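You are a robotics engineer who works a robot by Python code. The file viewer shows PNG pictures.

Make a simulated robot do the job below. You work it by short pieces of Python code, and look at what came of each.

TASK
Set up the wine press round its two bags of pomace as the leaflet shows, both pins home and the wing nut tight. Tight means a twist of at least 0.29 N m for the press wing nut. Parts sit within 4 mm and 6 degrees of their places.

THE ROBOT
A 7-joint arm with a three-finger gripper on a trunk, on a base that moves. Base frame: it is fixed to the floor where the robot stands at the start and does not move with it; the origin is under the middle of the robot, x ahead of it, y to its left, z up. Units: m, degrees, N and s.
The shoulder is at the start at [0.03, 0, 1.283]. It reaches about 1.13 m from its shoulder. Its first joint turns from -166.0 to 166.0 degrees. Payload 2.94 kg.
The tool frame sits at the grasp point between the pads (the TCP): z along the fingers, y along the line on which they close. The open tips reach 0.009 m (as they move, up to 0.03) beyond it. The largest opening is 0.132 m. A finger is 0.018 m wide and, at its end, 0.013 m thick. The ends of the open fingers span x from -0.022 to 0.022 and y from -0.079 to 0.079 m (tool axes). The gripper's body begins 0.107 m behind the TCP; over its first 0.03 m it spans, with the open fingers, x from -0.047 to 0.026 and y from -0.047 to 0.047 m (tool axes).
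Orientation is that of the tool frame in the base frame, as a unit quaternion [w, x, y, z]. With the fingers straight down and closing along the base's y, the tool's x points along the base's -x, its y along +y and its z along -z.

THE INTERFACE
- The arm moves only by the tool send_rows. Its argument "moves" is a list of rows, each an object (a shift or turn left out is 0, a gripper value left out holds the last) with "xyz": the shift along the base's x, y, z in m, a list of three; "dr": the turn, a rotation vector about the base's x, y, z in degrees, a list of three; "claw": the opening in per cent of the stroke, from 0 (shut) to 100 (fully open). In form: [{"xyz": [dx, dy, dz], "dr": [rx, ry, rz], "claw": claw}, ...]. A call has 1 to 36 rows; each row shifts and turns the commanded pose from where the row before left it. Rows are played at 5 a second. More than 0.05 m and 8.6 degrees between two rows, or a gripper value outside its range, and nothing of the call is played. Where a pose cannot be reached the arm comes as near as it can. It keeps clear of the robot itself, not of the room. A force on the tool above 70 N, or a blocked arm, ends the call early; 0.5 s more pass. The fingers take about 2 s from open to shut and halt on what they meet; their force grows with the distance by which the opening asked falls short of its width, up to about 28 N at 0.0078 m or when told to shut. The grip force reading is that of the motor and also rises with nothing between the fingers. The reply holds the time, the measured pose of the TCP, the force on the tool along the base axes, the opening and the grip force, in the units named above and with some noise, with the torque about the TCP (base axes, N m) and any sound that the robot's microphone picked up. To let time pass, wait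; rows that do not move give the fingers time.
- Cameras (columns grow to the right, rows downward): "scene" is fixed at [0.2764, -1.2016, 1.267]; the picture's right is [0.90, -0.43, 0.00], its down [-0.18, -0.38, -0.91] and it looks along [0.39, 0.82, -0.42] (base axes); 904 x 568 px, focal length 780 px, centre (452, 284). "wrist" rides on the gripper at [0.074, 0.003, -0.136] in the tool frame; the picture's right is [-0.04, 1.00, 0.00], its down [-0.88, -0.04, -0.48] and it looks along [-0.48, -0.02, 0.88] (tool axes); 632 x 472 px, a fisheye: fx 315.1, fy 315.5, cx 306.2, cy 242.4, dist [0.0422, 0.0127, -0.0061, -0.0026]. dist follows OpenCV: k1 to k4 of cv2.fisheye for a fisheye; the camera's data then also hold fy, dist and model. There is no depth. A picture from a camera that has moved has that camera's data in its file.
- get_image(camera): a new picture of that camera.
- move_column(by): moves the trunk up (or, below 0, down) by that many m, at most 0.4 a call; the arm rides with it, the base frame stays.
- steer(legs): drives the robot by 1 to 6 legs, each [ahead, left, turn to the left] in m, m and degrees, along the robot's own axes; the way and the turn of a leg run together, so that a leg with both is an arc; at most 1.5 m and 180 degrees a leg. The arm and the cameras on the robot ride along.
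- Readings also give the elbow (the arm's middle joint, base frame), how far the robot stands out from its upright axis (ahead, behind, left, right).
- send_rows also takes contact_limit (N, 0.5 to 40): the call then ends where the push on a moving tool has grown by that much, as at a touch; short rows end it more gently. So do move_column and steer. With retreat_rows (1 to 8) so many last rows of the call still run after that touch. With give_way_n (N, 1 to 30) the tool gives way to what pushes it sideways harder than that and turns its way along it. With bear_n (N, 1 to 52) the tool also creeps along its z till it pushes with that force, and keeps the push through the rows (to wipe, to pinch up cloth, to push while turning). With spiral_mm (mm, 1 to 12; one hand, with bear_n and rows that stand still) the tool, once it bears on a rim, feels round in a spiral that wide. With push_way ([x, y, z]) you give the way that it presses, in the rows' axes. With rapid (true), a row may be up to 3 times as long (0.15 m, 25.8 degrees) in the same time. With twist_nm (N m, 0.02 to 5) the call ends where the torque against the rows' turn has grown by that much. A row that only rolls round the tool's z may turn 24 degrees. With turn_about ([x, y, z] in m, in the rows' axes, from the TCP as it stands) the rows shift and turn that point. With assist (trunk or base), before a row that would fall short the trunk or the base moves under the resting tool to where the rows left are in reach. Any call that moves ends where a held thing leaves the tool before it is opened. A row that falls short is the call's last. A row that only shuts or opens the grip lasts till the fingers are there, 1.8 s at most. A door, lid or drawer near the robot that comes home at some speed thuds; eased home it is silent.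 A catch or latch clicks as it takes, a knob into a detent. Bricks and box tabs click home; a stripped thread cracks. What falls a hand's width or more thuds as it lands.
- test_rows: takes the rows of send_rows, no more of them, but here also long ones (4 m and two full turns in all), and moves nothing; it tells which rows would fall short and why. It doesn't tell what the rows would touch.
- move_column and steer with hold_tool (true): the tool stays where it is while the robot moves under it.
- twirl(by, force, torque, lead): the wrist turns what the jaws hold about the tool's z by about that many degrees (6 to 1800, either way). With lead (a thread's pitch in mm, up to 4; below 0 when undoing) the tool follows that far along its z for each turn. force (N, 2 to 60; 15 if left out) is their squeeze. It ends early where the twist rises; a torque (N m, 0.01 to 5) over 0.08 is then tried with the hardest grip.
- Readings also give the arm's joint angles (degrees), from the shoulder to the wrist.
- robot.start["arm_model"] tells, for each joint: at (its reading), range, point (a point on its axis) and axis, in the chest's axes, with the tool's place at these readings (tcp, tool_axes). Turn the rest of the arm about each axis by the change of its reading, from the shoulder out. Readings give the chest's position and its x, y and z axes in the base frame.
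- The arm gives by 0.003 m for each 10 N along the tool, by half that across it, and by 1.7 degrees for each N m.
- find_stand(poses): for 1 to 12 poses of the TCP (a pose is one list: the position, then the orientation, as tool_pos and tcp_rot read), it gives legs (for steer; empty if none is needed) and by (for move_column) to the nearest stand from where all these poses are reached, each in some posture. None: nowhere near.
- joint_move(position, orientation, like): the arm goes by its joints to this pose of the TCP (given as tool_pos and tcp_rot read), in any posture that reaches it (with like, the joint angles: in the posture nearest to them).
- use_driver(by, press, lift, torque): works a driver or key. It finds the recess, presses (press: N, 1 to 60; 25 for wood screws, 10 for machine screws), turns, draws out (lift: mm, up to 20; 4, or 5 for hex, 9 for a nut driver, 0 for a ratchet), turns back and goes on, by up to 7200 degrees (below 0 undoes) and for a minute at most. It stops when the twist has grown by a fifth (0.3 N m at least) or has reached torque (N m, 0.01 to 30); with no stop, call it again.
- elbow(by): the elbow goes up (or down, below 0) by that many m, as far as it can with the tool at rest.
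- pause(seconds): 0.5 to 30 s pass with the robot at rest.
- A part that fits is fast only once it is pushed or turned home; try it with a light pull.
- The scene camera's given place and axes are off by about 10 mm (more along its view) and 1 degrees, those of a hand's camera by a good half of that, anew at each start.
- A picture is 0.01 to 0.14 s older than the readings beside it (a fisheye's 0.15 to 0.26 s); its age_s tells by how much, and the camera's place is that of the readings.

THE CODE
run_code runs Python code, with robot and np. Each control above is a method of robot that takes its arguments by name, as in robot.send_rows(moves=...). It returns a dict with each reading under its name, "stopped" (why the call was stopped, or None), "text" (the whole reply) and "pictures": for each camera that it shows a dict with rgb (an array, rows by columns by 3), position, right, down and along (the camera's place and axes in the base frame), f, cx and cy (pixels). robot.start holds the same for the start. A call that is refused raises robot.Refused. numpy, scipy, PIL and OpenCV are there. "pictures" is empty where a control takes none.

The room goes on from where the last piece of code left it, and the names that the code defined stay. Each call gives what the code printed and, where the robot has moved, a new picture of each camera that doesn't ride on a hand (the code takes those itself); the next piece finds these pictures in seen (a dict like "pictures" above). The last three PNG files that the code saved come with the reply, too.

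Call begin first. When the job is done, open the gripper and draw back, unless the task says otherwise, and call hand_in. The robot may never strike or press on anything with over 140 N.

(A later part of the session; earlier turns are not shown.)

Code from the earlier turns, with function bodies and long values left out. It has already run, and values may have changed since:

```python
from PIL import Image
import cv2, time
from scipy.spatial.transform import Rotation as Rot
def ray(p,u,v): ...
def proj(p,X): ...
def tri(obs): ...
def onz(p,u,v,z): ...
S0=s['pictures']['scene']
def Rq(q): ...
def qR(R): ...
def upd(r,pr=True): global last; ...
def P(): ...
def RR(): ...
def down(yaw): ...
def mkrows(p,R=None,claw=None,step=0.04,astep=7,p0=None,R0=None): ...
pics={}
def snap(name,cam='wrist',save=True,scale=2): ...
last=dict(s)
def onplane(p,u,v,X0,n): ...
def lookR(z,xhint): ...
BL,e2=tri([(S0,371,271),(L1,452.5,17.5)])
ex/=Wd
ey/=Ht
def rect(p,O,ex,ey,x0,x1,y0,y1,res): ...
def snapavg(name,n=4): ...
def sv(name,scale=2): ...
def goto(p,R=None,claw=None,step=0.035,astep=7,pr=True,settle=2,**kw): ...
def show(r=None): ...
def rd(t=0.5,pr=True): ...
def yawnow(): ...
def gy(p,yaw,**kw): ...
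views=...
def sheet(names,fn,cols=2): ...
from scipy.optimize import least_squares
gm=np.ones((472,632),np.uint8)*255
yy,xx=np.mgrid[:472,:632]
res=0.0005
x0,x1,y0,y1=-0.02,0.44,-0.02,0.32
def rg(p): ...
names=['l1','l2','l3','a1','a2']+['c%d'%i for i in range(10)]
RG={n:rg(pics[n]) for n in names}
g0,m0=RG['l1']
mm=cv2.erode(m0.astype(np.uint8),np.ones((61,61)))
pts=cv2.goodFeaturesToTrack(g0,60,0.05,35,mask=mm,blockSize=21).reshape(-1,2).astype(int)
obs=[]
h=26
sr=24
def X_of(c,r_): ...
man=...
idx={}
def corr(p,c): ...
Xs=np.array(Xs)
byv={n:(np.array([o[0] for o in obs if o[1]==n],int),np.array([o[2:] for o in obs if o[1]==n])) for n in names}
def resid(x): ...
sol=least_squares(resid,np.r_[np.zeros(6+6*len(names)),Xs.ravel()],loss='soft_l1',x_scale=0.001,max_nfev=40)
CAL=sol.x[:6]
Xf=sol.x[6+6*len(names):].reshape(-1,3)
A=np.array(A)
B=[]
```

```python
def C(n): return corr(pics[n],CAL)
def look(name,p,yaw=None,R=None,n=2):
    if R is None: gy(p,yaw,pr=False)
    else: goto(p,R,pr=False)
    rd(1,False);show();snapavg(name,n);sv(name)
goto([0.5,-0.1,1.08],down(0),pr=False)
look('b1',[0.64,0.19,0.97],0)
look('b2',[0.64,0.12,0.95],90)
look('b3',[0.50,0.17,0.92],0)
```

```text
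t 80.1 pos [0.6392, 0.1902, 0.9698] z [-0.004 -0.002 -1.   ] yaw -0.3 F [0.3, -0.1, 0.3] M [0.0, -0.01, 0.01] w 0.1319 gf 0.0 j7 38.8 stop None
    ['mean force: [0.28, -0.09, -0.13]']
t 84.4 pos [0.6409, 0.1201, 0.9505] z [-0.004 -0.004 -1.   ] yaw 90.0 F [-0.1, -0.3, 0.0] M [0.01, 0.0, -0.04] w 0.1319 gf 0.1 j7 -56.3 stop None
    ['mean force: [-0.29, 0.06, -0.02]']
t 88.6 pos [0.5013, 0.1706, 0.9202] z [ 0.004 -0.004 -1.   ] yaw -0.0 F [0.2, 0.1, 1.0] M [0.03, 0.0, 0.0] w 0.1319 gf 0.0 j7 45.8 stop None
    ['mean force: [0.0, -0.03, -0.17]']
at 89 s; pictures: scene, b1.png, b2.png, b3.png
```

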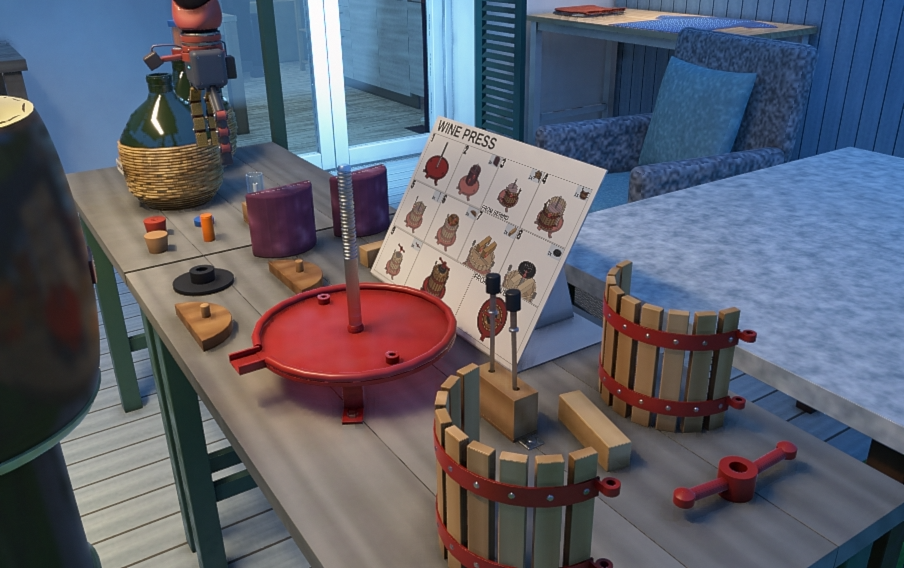

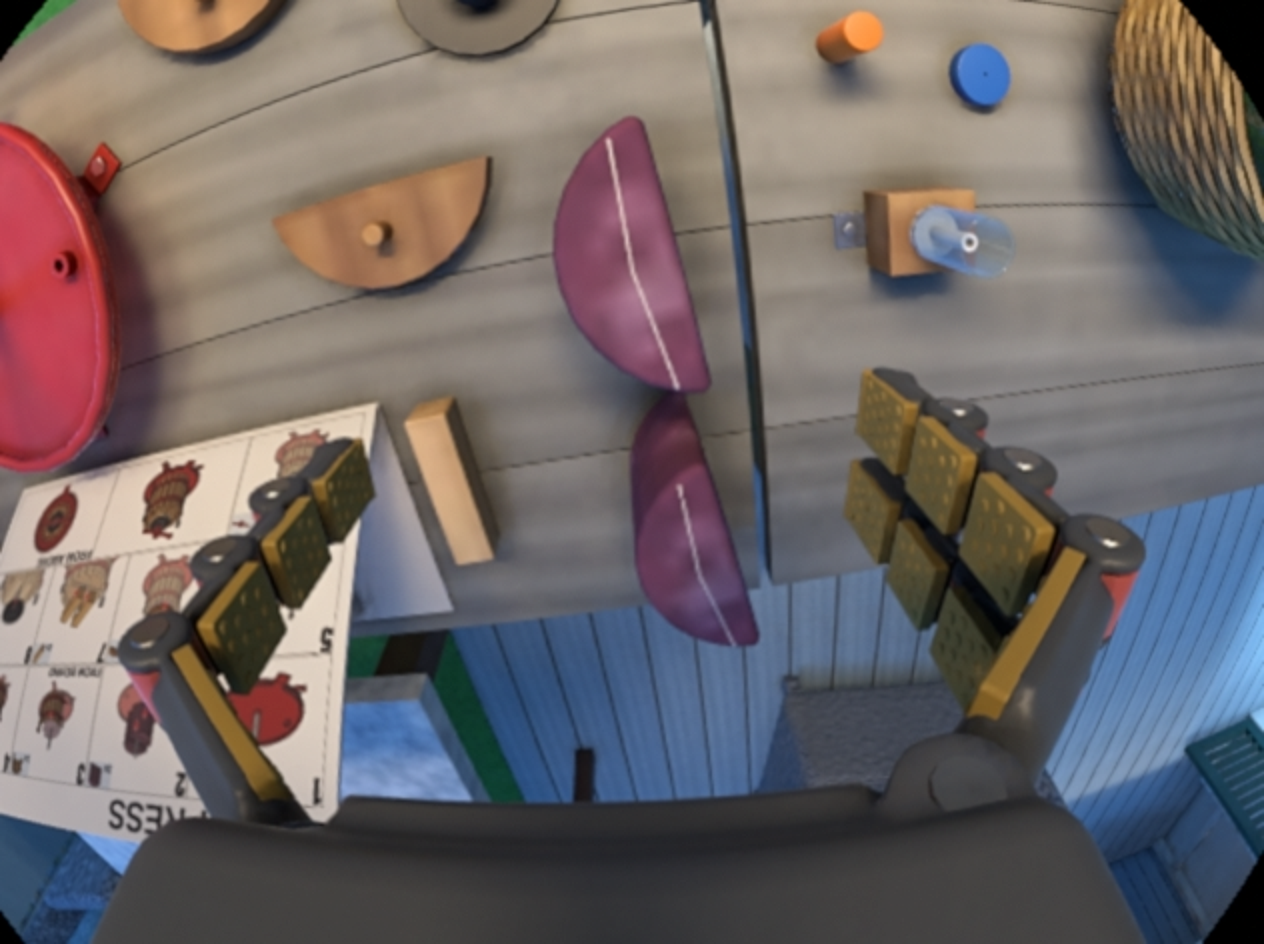

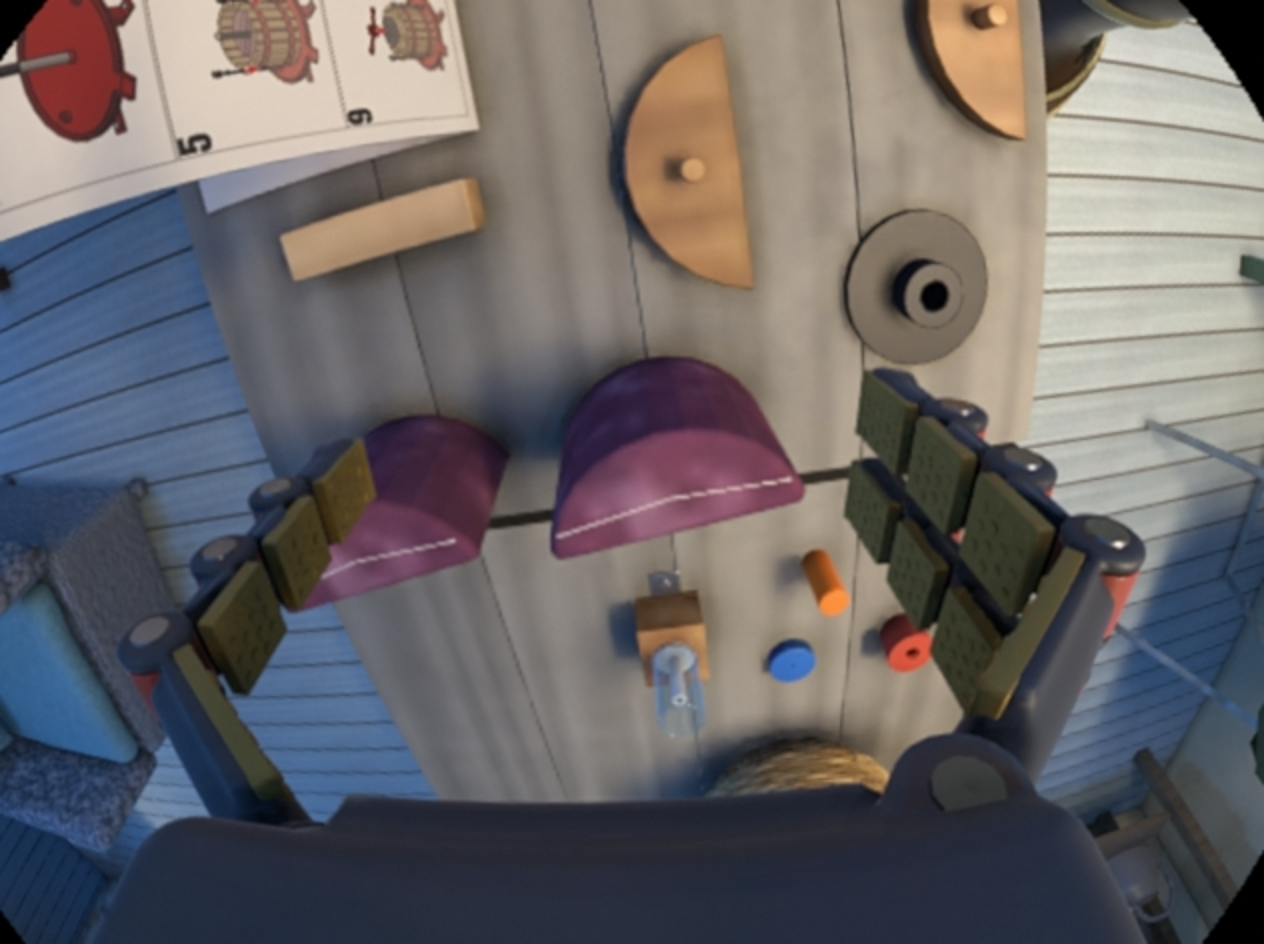

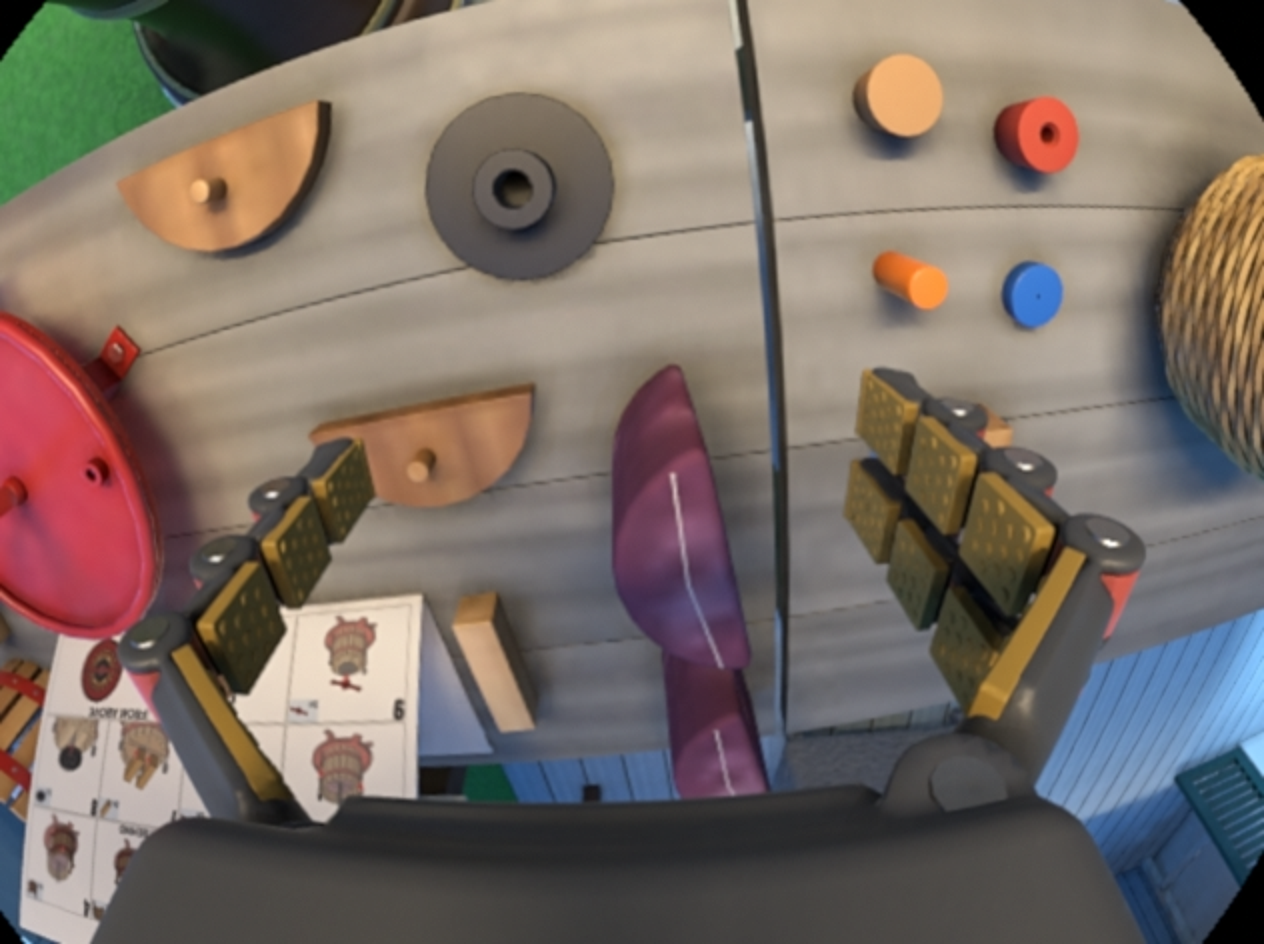

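```python
def T2(*obs,pr=None):
    X,e_=tri([(C(n),u/2-.25,v/2-.25) for n,u,v in obs])
    if pr: print(pr,X,np.round(e_*1000,1))
    return X
def Z2(n,u,v,z): return onz(C(n),u/2-.25,v/2-.25,z)
T2(('b1',609,139),('b2',792,480),('b3',673,474),pr='bag1 seam near')
T2(('b1',632,272),('b2',675,498),('b3',688,587),pr='bag1 seam mid')
T2(('b1',678,389),('b2',557,538),('b3',722,667),pr='bag1 seam far')
T2(('b1',680,486),('b2',455,541),('b3',716,731),pr='bag2 seam near')
T2(('b1',373,235),('b2',692,169),('b3',420,467),('a2',611,332),pr='plate2 knob')
T2(('b1',487,157),('b2',753,288),('b3',531,390),('a2',709,268),pr='plate2 corner L')
T2(('b1',273,223),('b2',721,36),('b3',310,438),('a2',502,303),pr='plate2 corner R')
T2(('b2',994,15),('b3',203,190),('a2',436,77),pr='plate1 knob')
T2(('b2',1024,139),('b3',318,101),('a2',546,16),pr='plate1 corner L')
T2(('b3',117,185),('a2',335,71),pr='plate1 corner R')
T2(('b2',934,295),('b3',513,189),('a2',712,101),pr='disc hub')
T2(('b1',404,423),('b2',462,180),('b3',452,626),pr='block c1')
T2(('b1',444,415),('b2',474,229),('b3',492,620),pr='block c2')
T2(('b1',457,565),('b2',280,236),('b3',499,732),pr='block c3')
T2(('b1',494,559),('b2',296,281),('b3',534,729),pr='block c4')
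T2(('b1',377,404),('b2',479,129),('b3',423,596),pr='leaflet BL')
T2(('b1',62,265),('b3',93,472),('a2',283,333),pr='boss L')
def top(n,z,cx,cy,half=0.1,res=0.0002,grid=0.01,p=None,ang=0):
    # top view on plane z: picture up = +x (turned by ang), picture left = +y
    a=np.radians(ang);fx=np.array([np.cos(a),np.sin(a),0]);fy=np.array([-np.sin(a),np.cos(a),0])
    im=rect(p or C(n),[cx,cy,z],-fy,fx,-half,half,-half,half,res).copy()
    N=im.shape[0]
    if grid:
        ov=im.copy()
        for k in range(-int(half/grid),int(half/grid)+1):
            c=int(round((half+k*grid)/res));col=(0,255,255) if k==0 else ((255,255,0) if k%5==0 else (255,255,255))
            cv2.line(ov,(c,0),(c,N),col,1);cv2.line(ov,(0,c),(N,c),col,1)
        im=cv2.addWeighted(im,0.7,ov,0.3,0)
    return im
def save(im,fn): Image.fromarray(im).save(fn)
```

```text
bag1 seam near [0.554  0.1952 0.8216] [1.5 0.8 1. ]
bag1 seam mid [0.6126 0.202  0.824 ] [1.8 1.8 1. ]
bag1 seam far [0.6707 0.2223 0.8217] [1.2 0.3 1. ]
bag2 seam near [0.7237 0.2224 0.8219] [1.7 0.8 1.3]
plate2 knob [0.5919 0.0506 0.7294] [1.3 1.1 0.3 1.7]
plate2 corner L [0.5535 0.1214 0.7113] [2.1 1.4 1.1 2. ]
plate2 corner R [ 0.5726 -0.0249  0.7154] [3.1 1.4 2.1 2.7]
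plate1 knob [ 0.4127 -0.0519  0.7324] [0.9 0.4 1.2]
plate1 corner L [0.377  0.0186 0.7157] [0.7 0.5 1.1]
plate1 corner R [ 0.3945 -0.1268  0.7178] [0.2 0.2]
disc hub [0.4387 0.1219 0.7241] [0.8 0.9 1.4]
block c1 [0.7159 0.0497 0.7315] [1.6 0.1 1.5]
block c2 [0.7129 0.078  0.7289] [1.2 0.5 0.9]
block c3 [0.8297 0.0663 0.7335] [2.3 0.4 2.1]
block c4 [0.8251 0.0951 0.7335] [2.4 1.3 1.8]
leaflet BL [0.7102 0.0217 0.7043] [1.7 1.3 1. ]
boss L [ 0.566  -0.1734  0.7621] [2.2 2.1 0.3]
at 89 s; pictures: none, as the robot has not moved
```

```python
extra=[[('b1',609,139),('b2',792,480),('b3',673,474),('a2',865,303)],[('b1',632,272),('b2',675,498),('b3',688,587)],[('b1',678,389),('b2',557,538),('b3',722,667)],[('b1',680,486),('b2',455,541),('b3',716,731)],
[('b1',373,235),('b2',692,169),('b3',420,467),('a2',611,332),('a1',1003,260)],[('b1',487,157),('b2',753,288),('b3',531,390),('a2',709,268)],[('b1',273,223),('b2',721,36),('a2',502,303)],
[('b2',994,15),('b3',203,190),('a2',436,77),('a1',903,16)],[('b2',1024,139),('b3',318,101),('a2',546,16)],[('b2',934,295),('b3',513,189),('a2',712,101),('a1',1085,86)],
[('b1',457,565),('b2',280,236),('b3',499,732)],[('b1',494,559),('b2',296,281),('b3',534,729)],[('b1',377,404),('b2',479,129),('b3',423,596),('a2',581,468)],[('b1',985,74),('b2',793,664),('b3',1038,296),('a2',1093,217)],[('b2',912,652),('b3',1049,133),('a2',1098,88)],[('b1',970,242),('b2',680,701),('a2',1081,368)]]
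Xs=list(Xf)
for ob in extra:
    Xs.append(T2(*ob))
    for n,u,v in ob: obs.append((len(Xs)-1,n,u/2-.25,v/2-.25))
for k,ob in {'bL':[('b1',62,265),('b3',93,472),('a2',283,333),('a1',750,217)],'bR':[('a1',451,265),('a3',957,201)],'top':[('a1',588,312)]}.items():
    for n,u,v in ob: obs.append((idx[k],n,u/2-.25,v/2-.25))
names=names+['b1','b2','b3','a3'];Xs=np.array(Xs)
byv={n:(np.array([o[0] for o in obs if o[1]==n],int),np.array([o[2:] for o in obs if o[1]==n])) for n in names}
def resid(x):
    X=x[6+6*len(names):].reshape(-1,3);out=[]
    for k,n in enumerate(names):
        i,uv=byv[n];dv=x[6+6*k:12+6*k]
        if len(i): out.append((proj(corr(pics[n],x[:6]+dv),X[i])-uv).ravel()/0.4)
        sc=1 if n[0] in 'cb' else 4
        out.append(dv/np.array([.0006]*3+[.0015]*3)/sc)
    out.append(((X-Xs)/0.05).ravel())
    return np.concatenate(out)
sol=least_squares(resid,np.r_[CAL,np.zeros(6*len(names)),Xs.ravel()],loss='soft_l1',x_scale=0.001,max_nfev=30)
CAL=sol.x[:6];print(CAL[:3]*1000,np.degrees(CAL[3:]),np.sqrt(np.mean(sol.fun**2)))
print(np.sqrt(np.diag(np.linalg.inv(sol.jac.T@sol.jac)))[:6]*1000)
Xf=sol.x[6+6*len(names):].reshape(-1,3)
for k in idx: print(k,Xf[idx[k]])
print(Xf[63:])
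for k,n in enumerate(names): print(n,sol.x[6+6*k:12+6*k]*1000)
save(np.hstack([top('b1',0.818,0.612,0.2,half=0.08,res=0.00025),top('b1',0.818,0.782,0.225,half=0.08,res=0.00025)]),'t.png')
```

```text
[-0.0433  2.3084 -0.6222] [-0.3065  0.255   0.1938] 0.4242801892687161
[0.3288 1.6721 2.9483 0.7572 1.0725 1.5386]
bR [ 0.5909 -0.3801  0.7611]
bL [ 0.5671 -0.1726  0.7615]
top [ 0.5783 -0.2761  0.9892]
[[ 0.5539  0.1951  0.8206]
 [ 0.6128  0.2023  0.8232]
 [ 0.671   0.2227  0.8204]
 [ 0.7243  0.223   0.8206]
 [ 0.5922  0.0515  0.7289]
 [ 0.5534  0.1219  0.7112]
 [ 0.572  -0.0252  0.7115]
 [ 0.4129 -0.0516  0.7306]
 [ 0.3769  0.019   0.7141]
 [ 0.4383  0.123   0.723 ]
 [ 0.8309  0.067   0.7318]
 [ 0.826   0.0957  0.7319]
 [ 0.7108  0.0218  0.7027]
 [ 0.496   0.44    0.7069]
 [ 0.3965  0.4185  0.7267]
 [ 0.6018  0.3909  0.782 ]]
l1 [ 0.1704  0.592   0.9126  7.2079 -2.2891  1.7271]
l2 [ 0.7534  2.141  -4.6889  2.7837 -4.6123 -5.3192]
l3 [ 2.8246 -1.2418 -0.9895  1.1625 -1.0245  1.061 ]
a1 [-0.1272  5.9644  2.5237 -3.574   1.3004 -1.8001]
a2 [ 5.4112 -0.5805 -0.9584 -0.838  -6.0623 -3.785 ]
c0 [ 0.121  -1.1754 -0.5447  0.2498  0.8857 -0.4159]
c1 [ 0.5171 -0.5376 -0.1347 -0.0428 -0.9177 -0.6917]
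c2 [-0.3712  0.0275  0.0562 -1.0731  0.5831 -1.8089]
c3 [-0.209   1.2983 -0.939  -1.1636 -1.0206  1.226 ]
c4 [-0.1342 -0.0034 -0.0471  0.6392  1.1028  0.5348]
c5 [-0.2864 -0.0131  0.8613  0.1032 -0.4081  0.3694]
c6 [ 1.5461 -0.3518 -0.296   0.7097  2.5825  0.4429]
c7 [ 0.1996 -0.0222  0.5527 -0.2854 -0.4451 -0.2859]
c8 [ 0.0932  0.427   0.1764 -0.3801  0.3882 -0.1405]
c9 [-0.1108  0.8842  0.1072 -0.481  -0.7947  0.5185]
b1 [-0.8527  0.0176 -0.619   0.5055 -0.7994  0.9533]
b2 [-0.4767  0.0732  0.2519 -0.6556 -0.6248 -0.0424]
b3 [ 0.2666 -0.4502  0.575   1.6416  2.0261 -0.4319]
a3 [-0.3003 -0.6723 -0.1469  1.7245 -0.4655 -1.3412]
at 89 s; pictures: t.png
```

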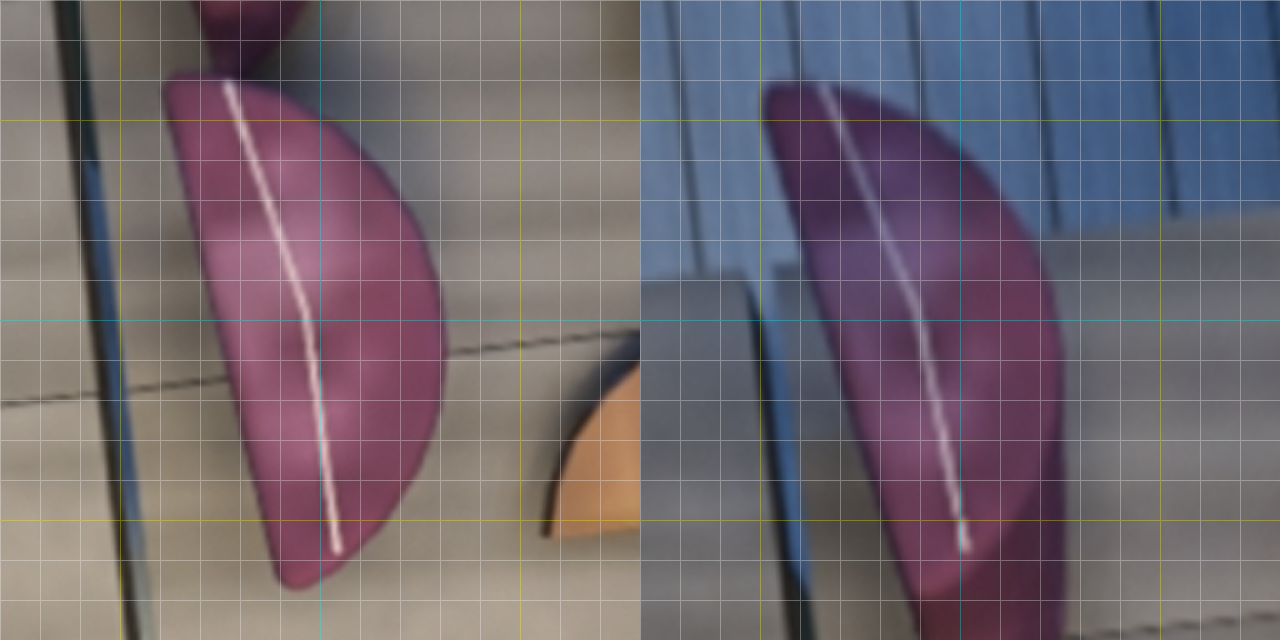

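```python
goto([0.5,0.1,1.08],down(0),pr=False)
goto([0.5,-0.55,1.08],down(0),pr=False)
look('k1',[0.60,-0.66,0.98],0)
look('k2',[0.66,-0.62,0.98],-100)
look('k3',[0.84,-0.58,1.0],0)
```

```text
t 98.9 pos [0.6026, -0.6574, 0.9778] z [ 0.004  0.002 -1.   ] yaw -0.2 F [-0.2, 0.3, -0.1] M [-0.02, 0.01, -0.02] w 0.1319 gf 0.0 j7 -38.6 stop None
    ['mean force: [0.03, -0.1, 0.03]']
t 103.4 pos [0.6579, -0.6206, 0.9791] z [ 0.002  0.01  -1.   ] yaw -99.8 F [0.1, -0.4, 0.1] M [0.03, 0.01, -0.02] w 0.1319 gf 0.0 j7 65.7 stop None
    ['mean force: [-0.24, -0.25, 0.12]']
t 108.2 pos [0.8393, -0.58, 1.0021] z [ 0.008 -0.006 -1.   ] yaw -0.2 F [0.3, 0.6, 0.2] M [0.01, 0.0, 0.01] w 0.1319 gf 0.1 j7 -23.3 stop None
    ['mean force: [-0.24, 0.0, -0.01]']
at 108 s; pictures: scene, k1.png, k2.png, k3.png
```

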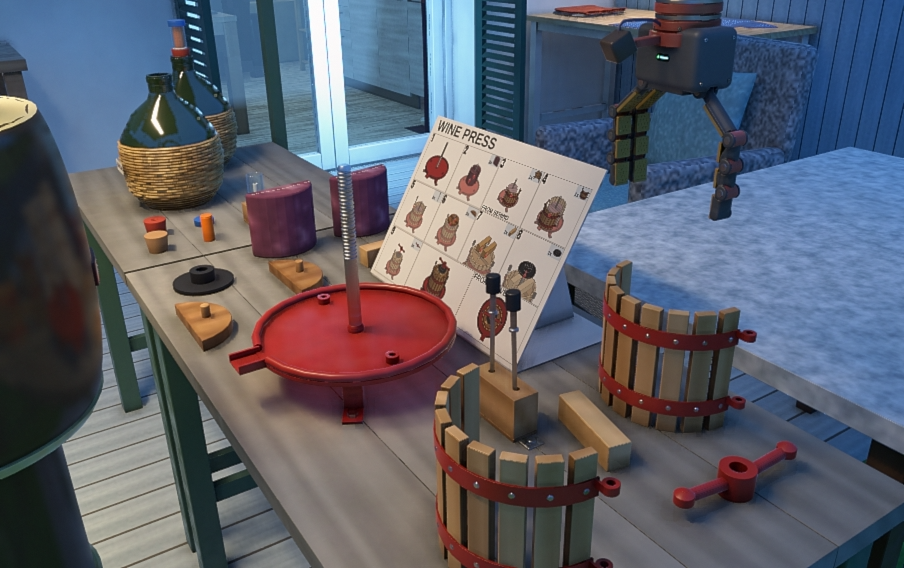

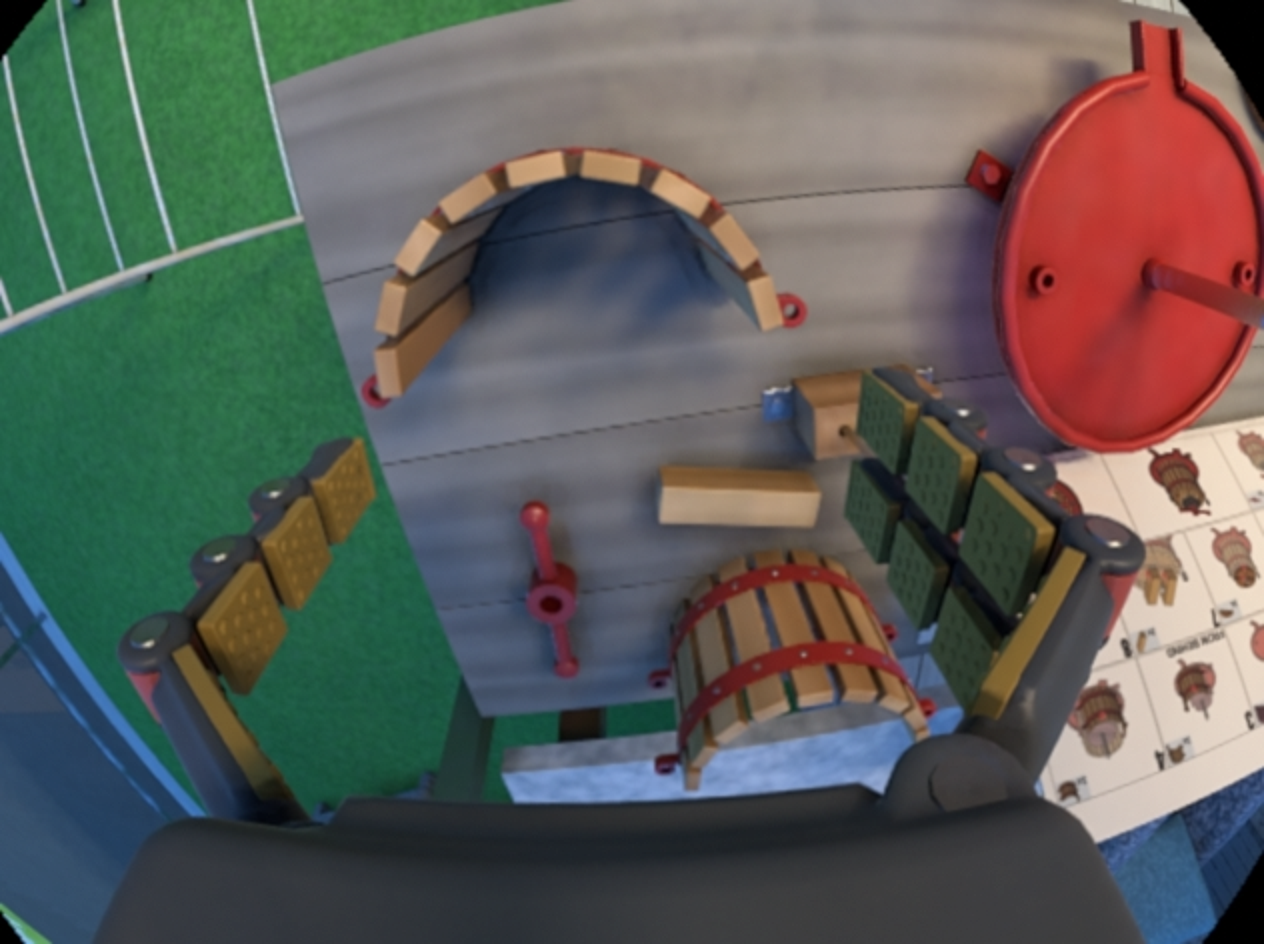

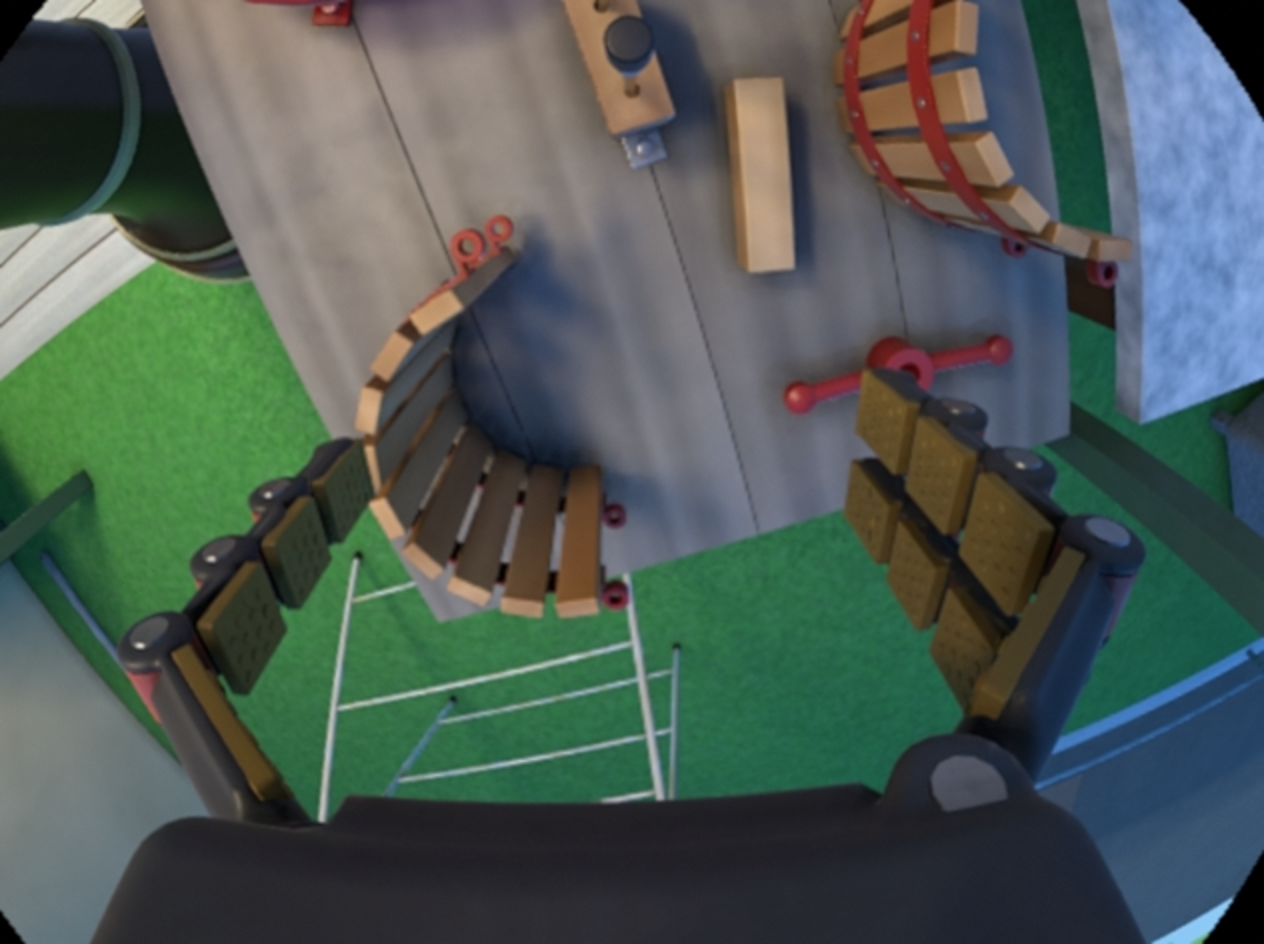

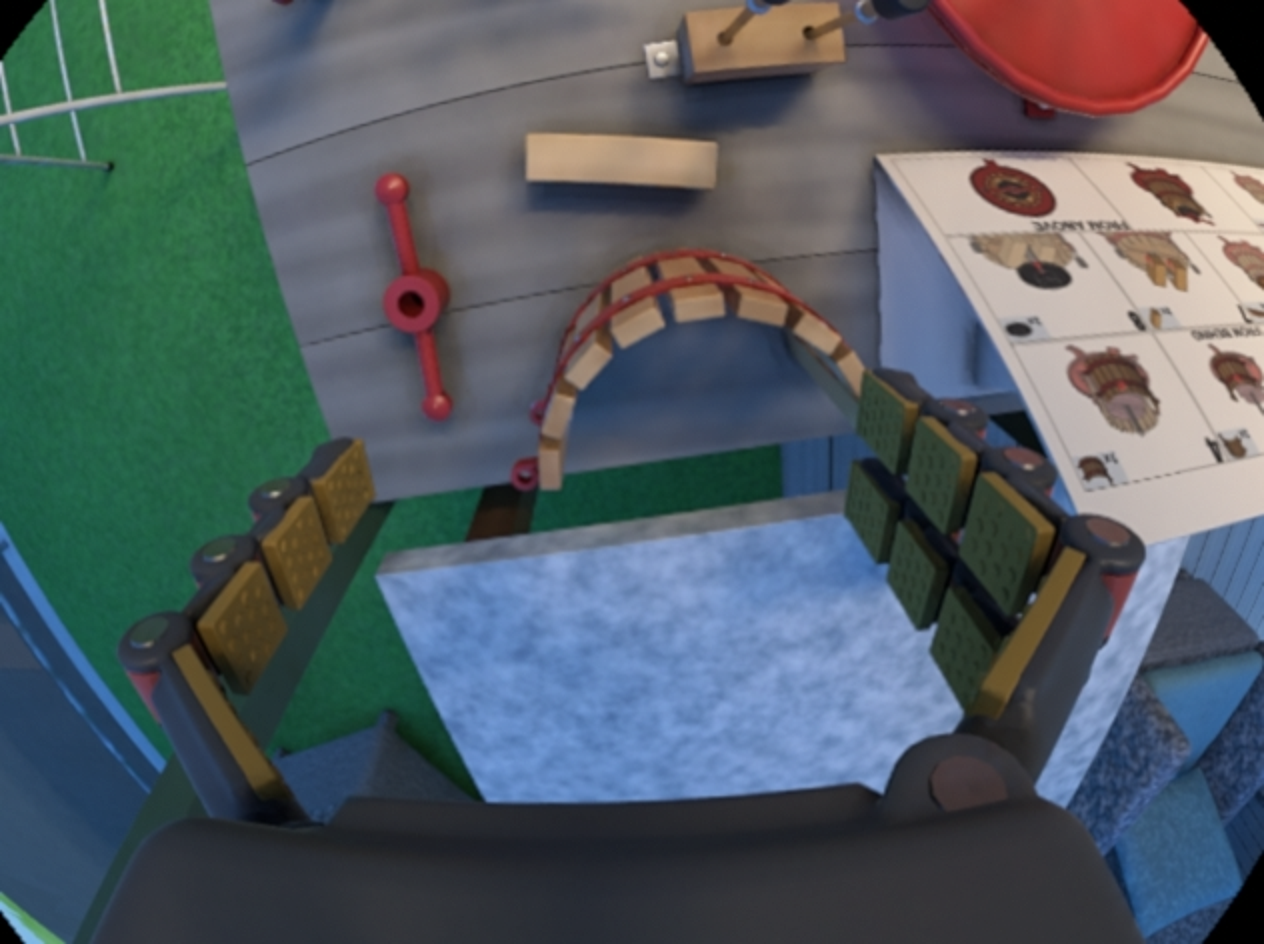

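```python
look('k4',[0.83,-0.55,1.03],R=down(-90),n=3)
look('k5',[0.72,-0.62,0.99],R=down(-140),n=3)
def crop(p,u,v,h,z=6,w=None):
    w=w or h
    im=Image.fromarray(p['rgb']).crop((int(u-w),int(v-h),int(u+w),int(v+h)));return np.array(im.resize((2*w*z,2*h*z),Image.BICUBIC))
save(crop(S0,600,410,160,4,180),'t.png')
```

```text
t 112.3 pos [0.8304, -0.5509, 1.0296] z [ 0.007  0.004 -1.   ] yaw -90.1 F [-0.3, 0.0, -0.9] M [-0.01, 0.01, -0.03] w 0.1319 gf 0.1 j7 67.7 stop None
    ['mean force: [0.35, -0.19, -0.03]']
t 115.9 pos [0.7205, -0.6183, 0.9904] z [-0.001  0.002 -1.   ] yaw -139.9 F [0.1, -0.4, 0.5] M [-0.02, 0.0, 0.0] w 0.1319 gf 0.0 j7 109.4 stop None
    ['mean force: [-0.02, -0.03, 0.0]']
at 116 s; pictures: scene, k4.png, k5.png, t.png
```

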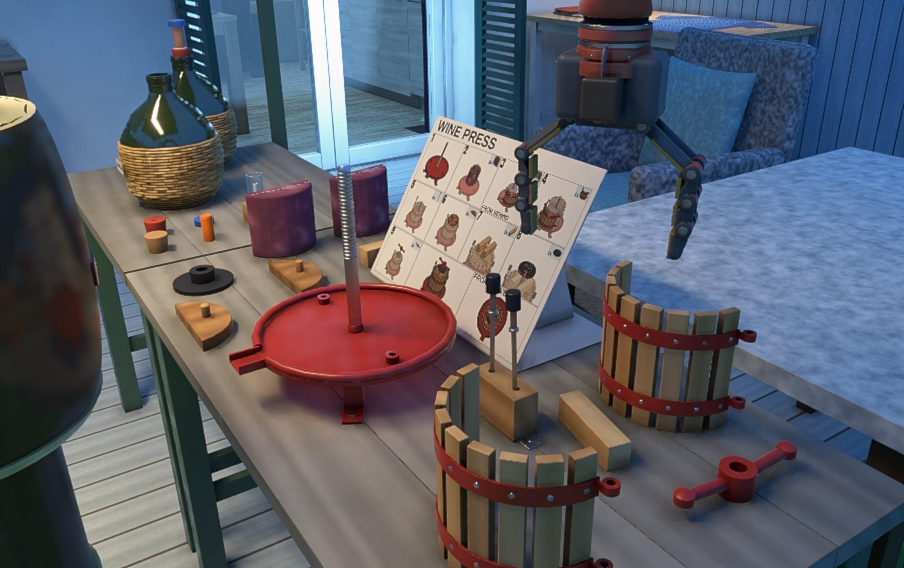

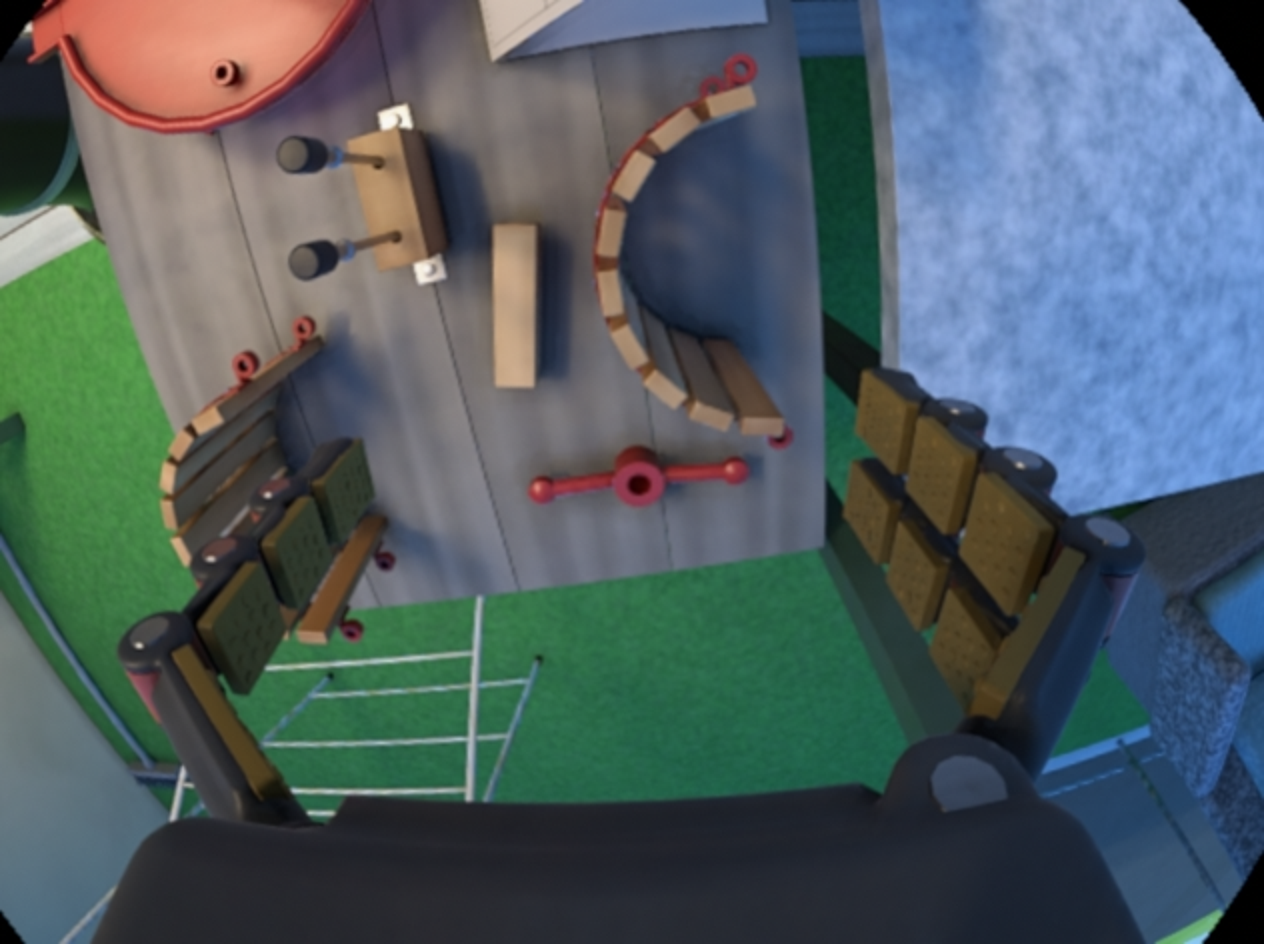

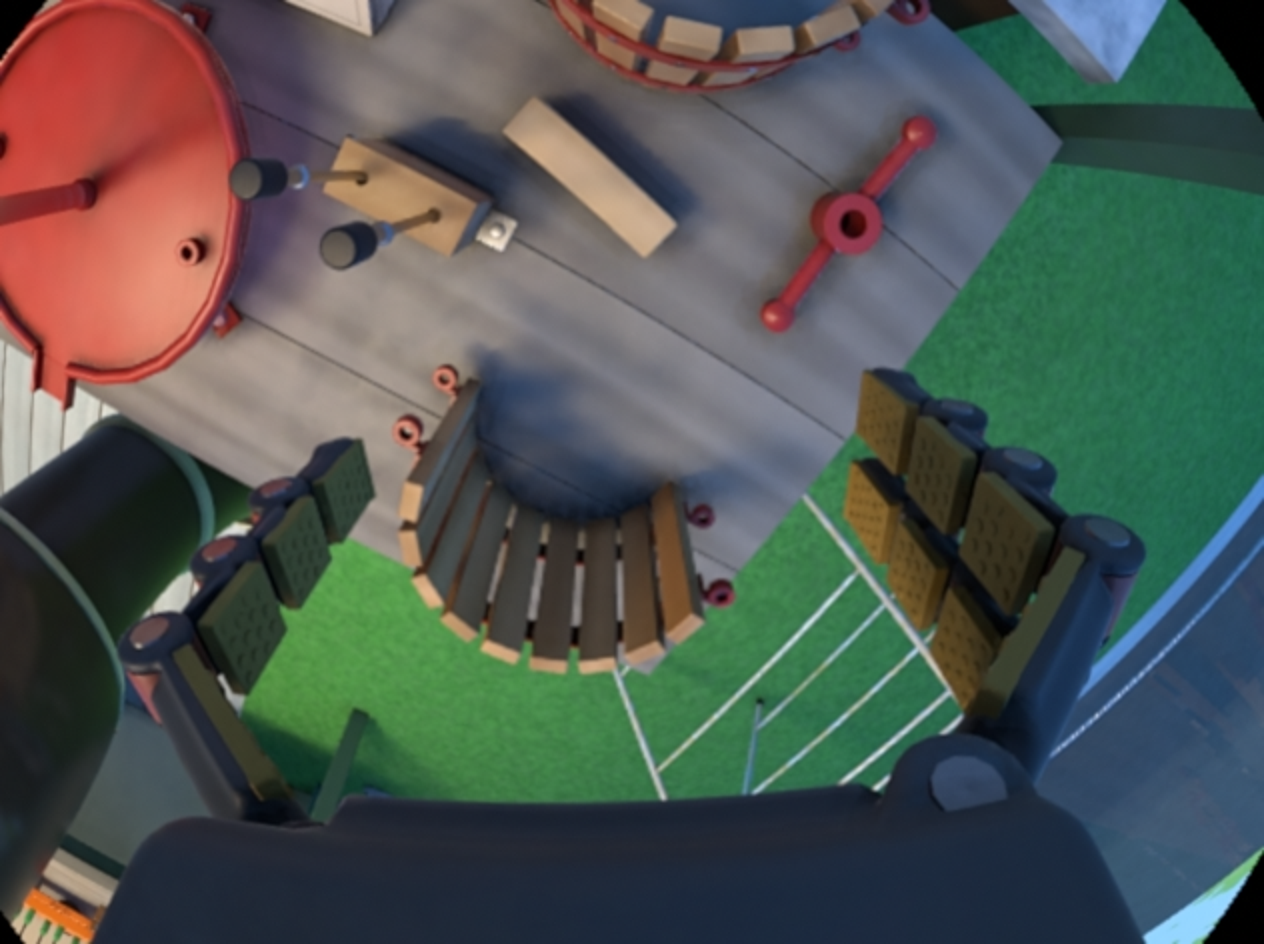

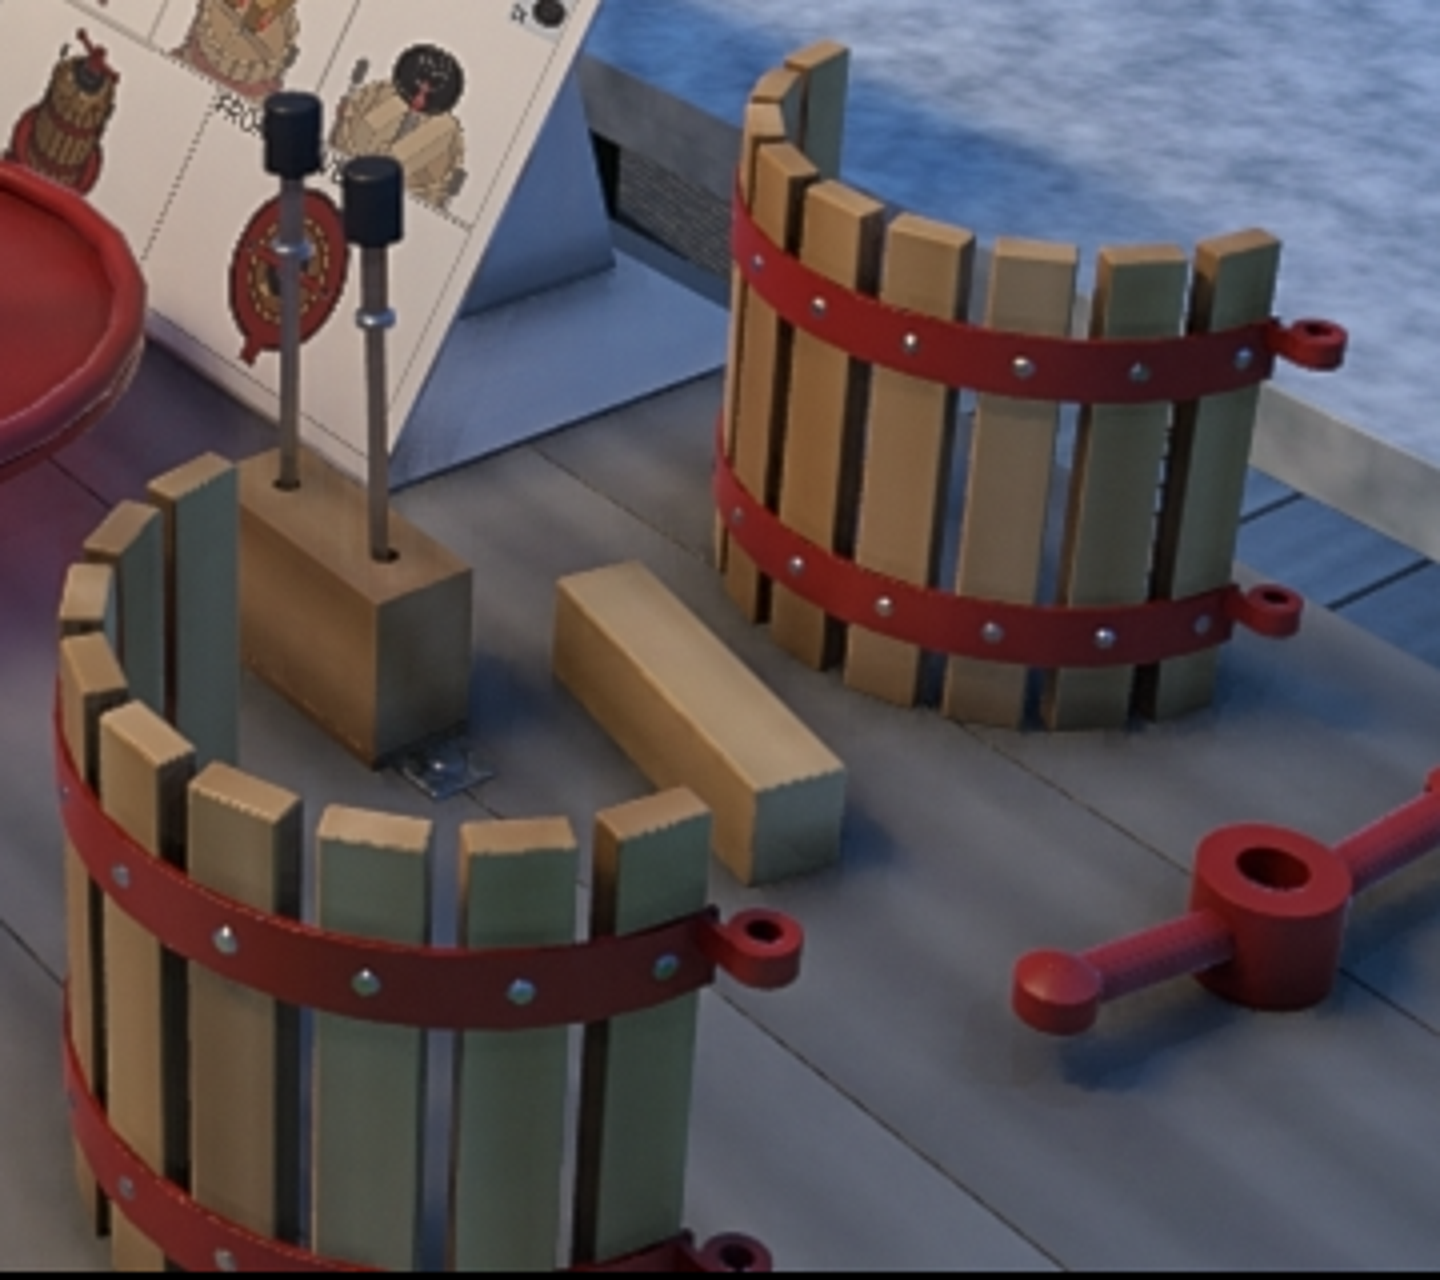

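```python
AuL=T2(('k1',791,310),('k2',467,246),('k4',243,366),('k5',406,432),pr='A up L')
AlL=T2(('k2',499,230),('k4',303,327),('k5',444,379),pr='A low L')
AuR=T2(('k1',377,392),('k2',616,597),('k4',351,631),('k5',721,594),pr='A up R')
AlR=T2(('k2',615,517),('k4',385,561),('k5',703,517),pr='A low R')
BuL=T2(('k4',741,69),('a3',869,628),('a1',440,661),pr='B up L')
BuR=T2(('k3',525,475),('k2',1105,274),('k1',666,766),('k4',781,437),('k5',911,10),pr='B up R')
BlR=T2(('k1',658,681),('k2',1017,247),('k5',849,40),pr='B low R')
BlL=T2(('k4',712,89),('a1',459,596),('a3',836,562),pr='B low L')
T2(('k1',767,303),('k2',437,312),('k4',205,421),('k5',412,501),pr='A stave L top')
T2(('k1',388,372),('k2',578,606),('k4',313,636),('k5',684,630),pr='A stave R top')
T2(('k1',535,169),('k2',387,519),('k5',501,653),pr='A stave mid top')
T2(('k3',551,463),('k4',761,426),('k2',1110,247),pr='B stave R top')
T2(('k3',700,306),('k4',609,292),('k2',994,157),('k5',691,33),pr='B stave mid top')
pin1=T2(('k4',295,154),('k5',243,178),pr='pin1 top')
pin2=T2(('k4',307,261),('k5',340,248),('k2',629,39),('a3',831,402),pr='pin2 top')
T2(('k4',378,162),('k5',361,178),('k3',808,33),pr='pin1 hole')
T2(('k4',396,237),('k5',434,215),('k3',724,38),('k2',632,90),pr='pin2 hole')
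T2(('k4',337,157),('k5',300,177),('k3',865,11),pr='pin1 collar')
T2(('k4',346,248),('k5',385,233),pr='pin2 collar')
T2(('k4',638,484),('k5',853,224),('k3',411,304),('k1',551,603),pr='wing hole')
T2(('k4',541,490),('k5',777,316),('k3',392,189),('k2',798,398),pr='wing ball1')
T2(('k4',735,471),('k5',918,131),('k3',436,406),('k2',998,350),pr='wing ball2')
T2(('k4',493,225),('k5',502,131),('k3',717,143),('k2',733,79),pr='blk c1')
T2(('k4',537,224),('k5',534,96),('k3',716,189),('k2',783,78),pr='blk c2')
T2(('k4',495,386),('k5',645,258),('k3',526,133),('k2',747,272),pr='blk c3')
T2(('k4',534,387),('k5',678,225),('k3',526,181),('k2',794,268),pr='blk c4')
T2(('k4',224,72),('k5',188,252),('k1',1040,280),pr='boss R')
T2(('k4',824,545),('k5',1060,142),('k2',1070,432),('k1',481,716),pr='table corner')
print(np.linalg.norm(AuL-AuR),np.linalg.norm(AlL-AlR),np.linalg.norm(BuL-BuR),np.linalg.norm(Xf[idx['bR']]-Xf[idx['bL']]))
```

```text
A up L [ 0.6006 -0.5691  0.8189] [0.6 1.  0.1 0.5]
A low L [ 0.6009 -0.5693  0.7289] [1.5 1.4 1.6]
A up R [ 0.6276 -0.7749  0.8292] [1.1 0.7 0.8 0.8]
A low R [ 0.6283 -0.7736  0.7402] [1.  1.2 0.7]
B up L [ 0.9049 -0.4277  0.8167] [2.8 4.2 6.6]
B up R [ 0.9287 -0.6332  0.8295] [1.3 1.4 1.  2.3 2.3]
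B low R [ 0.9263 -0.6338  0.7433] [1.2 1.  1. ]
B low L [ 0.9043 -0.428   0.7266] [2.6 6.7 4.4]
A stave L top [ 0.5887 -0.5905  0.8558] [0.6 1.2 1.1 0.7]
A stave R top [ 0.6101 -0.7574  0.8549] [0.5 1.1 0.9 1.8]
A stave mid top [ 0.5293 -0.6833  0.8562] [0.2 0.7 0.6]
B stave R top [ 0.9108 -0.6143  0.8537] [1.7 1.8 0.1]
B stave mid top [ 0.8336 -0.553   0.8634] [14.3 15.5 14.2 15.4]
pin1 top [ 0.6925 -0.4543  0.8815] [1.2 1.2]
pin2 top [ 0.6907 -0.5065  0.8815] [1.3 1.3 0.1 1.5]
pin1 hole [ 0.6882 -0.4591  0.7526] [0.4 1.  0.6]
pin2 hole [ 0.695  -0.5098  0.7567] [0.7 0.9 0.6 0.7]
pin1 collar [ 0.6915 -0.4557  0.8312] [1.9 1.5 1.2]
pin2 collar [ 0.6887 -0.5065  0.8256] [0.1 0.1]
wing hole [ 0.8474 -0.7162  0.7273] [0.1 0.7 1.  0.6]
wing ball1 [ 0.769  -0.7202  0.7221] [0.2 0.9 1.4 0.6]
wing ball2 [ 0.9252 -0.7111  0.7222] [0.9 1.5 0.  0.7]
blk c1 [ 0.7556 -0.5109  0.7302] [0.6 1.  0.4 0.5]
blk c2 [ 0.7847 -0.5132  0.73  ] [1.5 2.3 1.8 1.6]
blk c3 [ 0.7442 -0.6276  0.729 ] [0.4 0.6 0.5 0.4]
blk c4 [ 0.7736 -0.6298  0.7314] [0.4 1.3 1.  0.3]
boss R [ 0.589  -0.3795  0.761 ] [1.  1.8 1.9]
table corner [ 1.0208 -0.8085  0.6952] [0.8 2.8 1.9 1.7]
0.2077979767082698 0.20648969076145451 0.2071996553668437 0.20893480429466685
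at 116 s; pictures: none, as the robot has not moved
```

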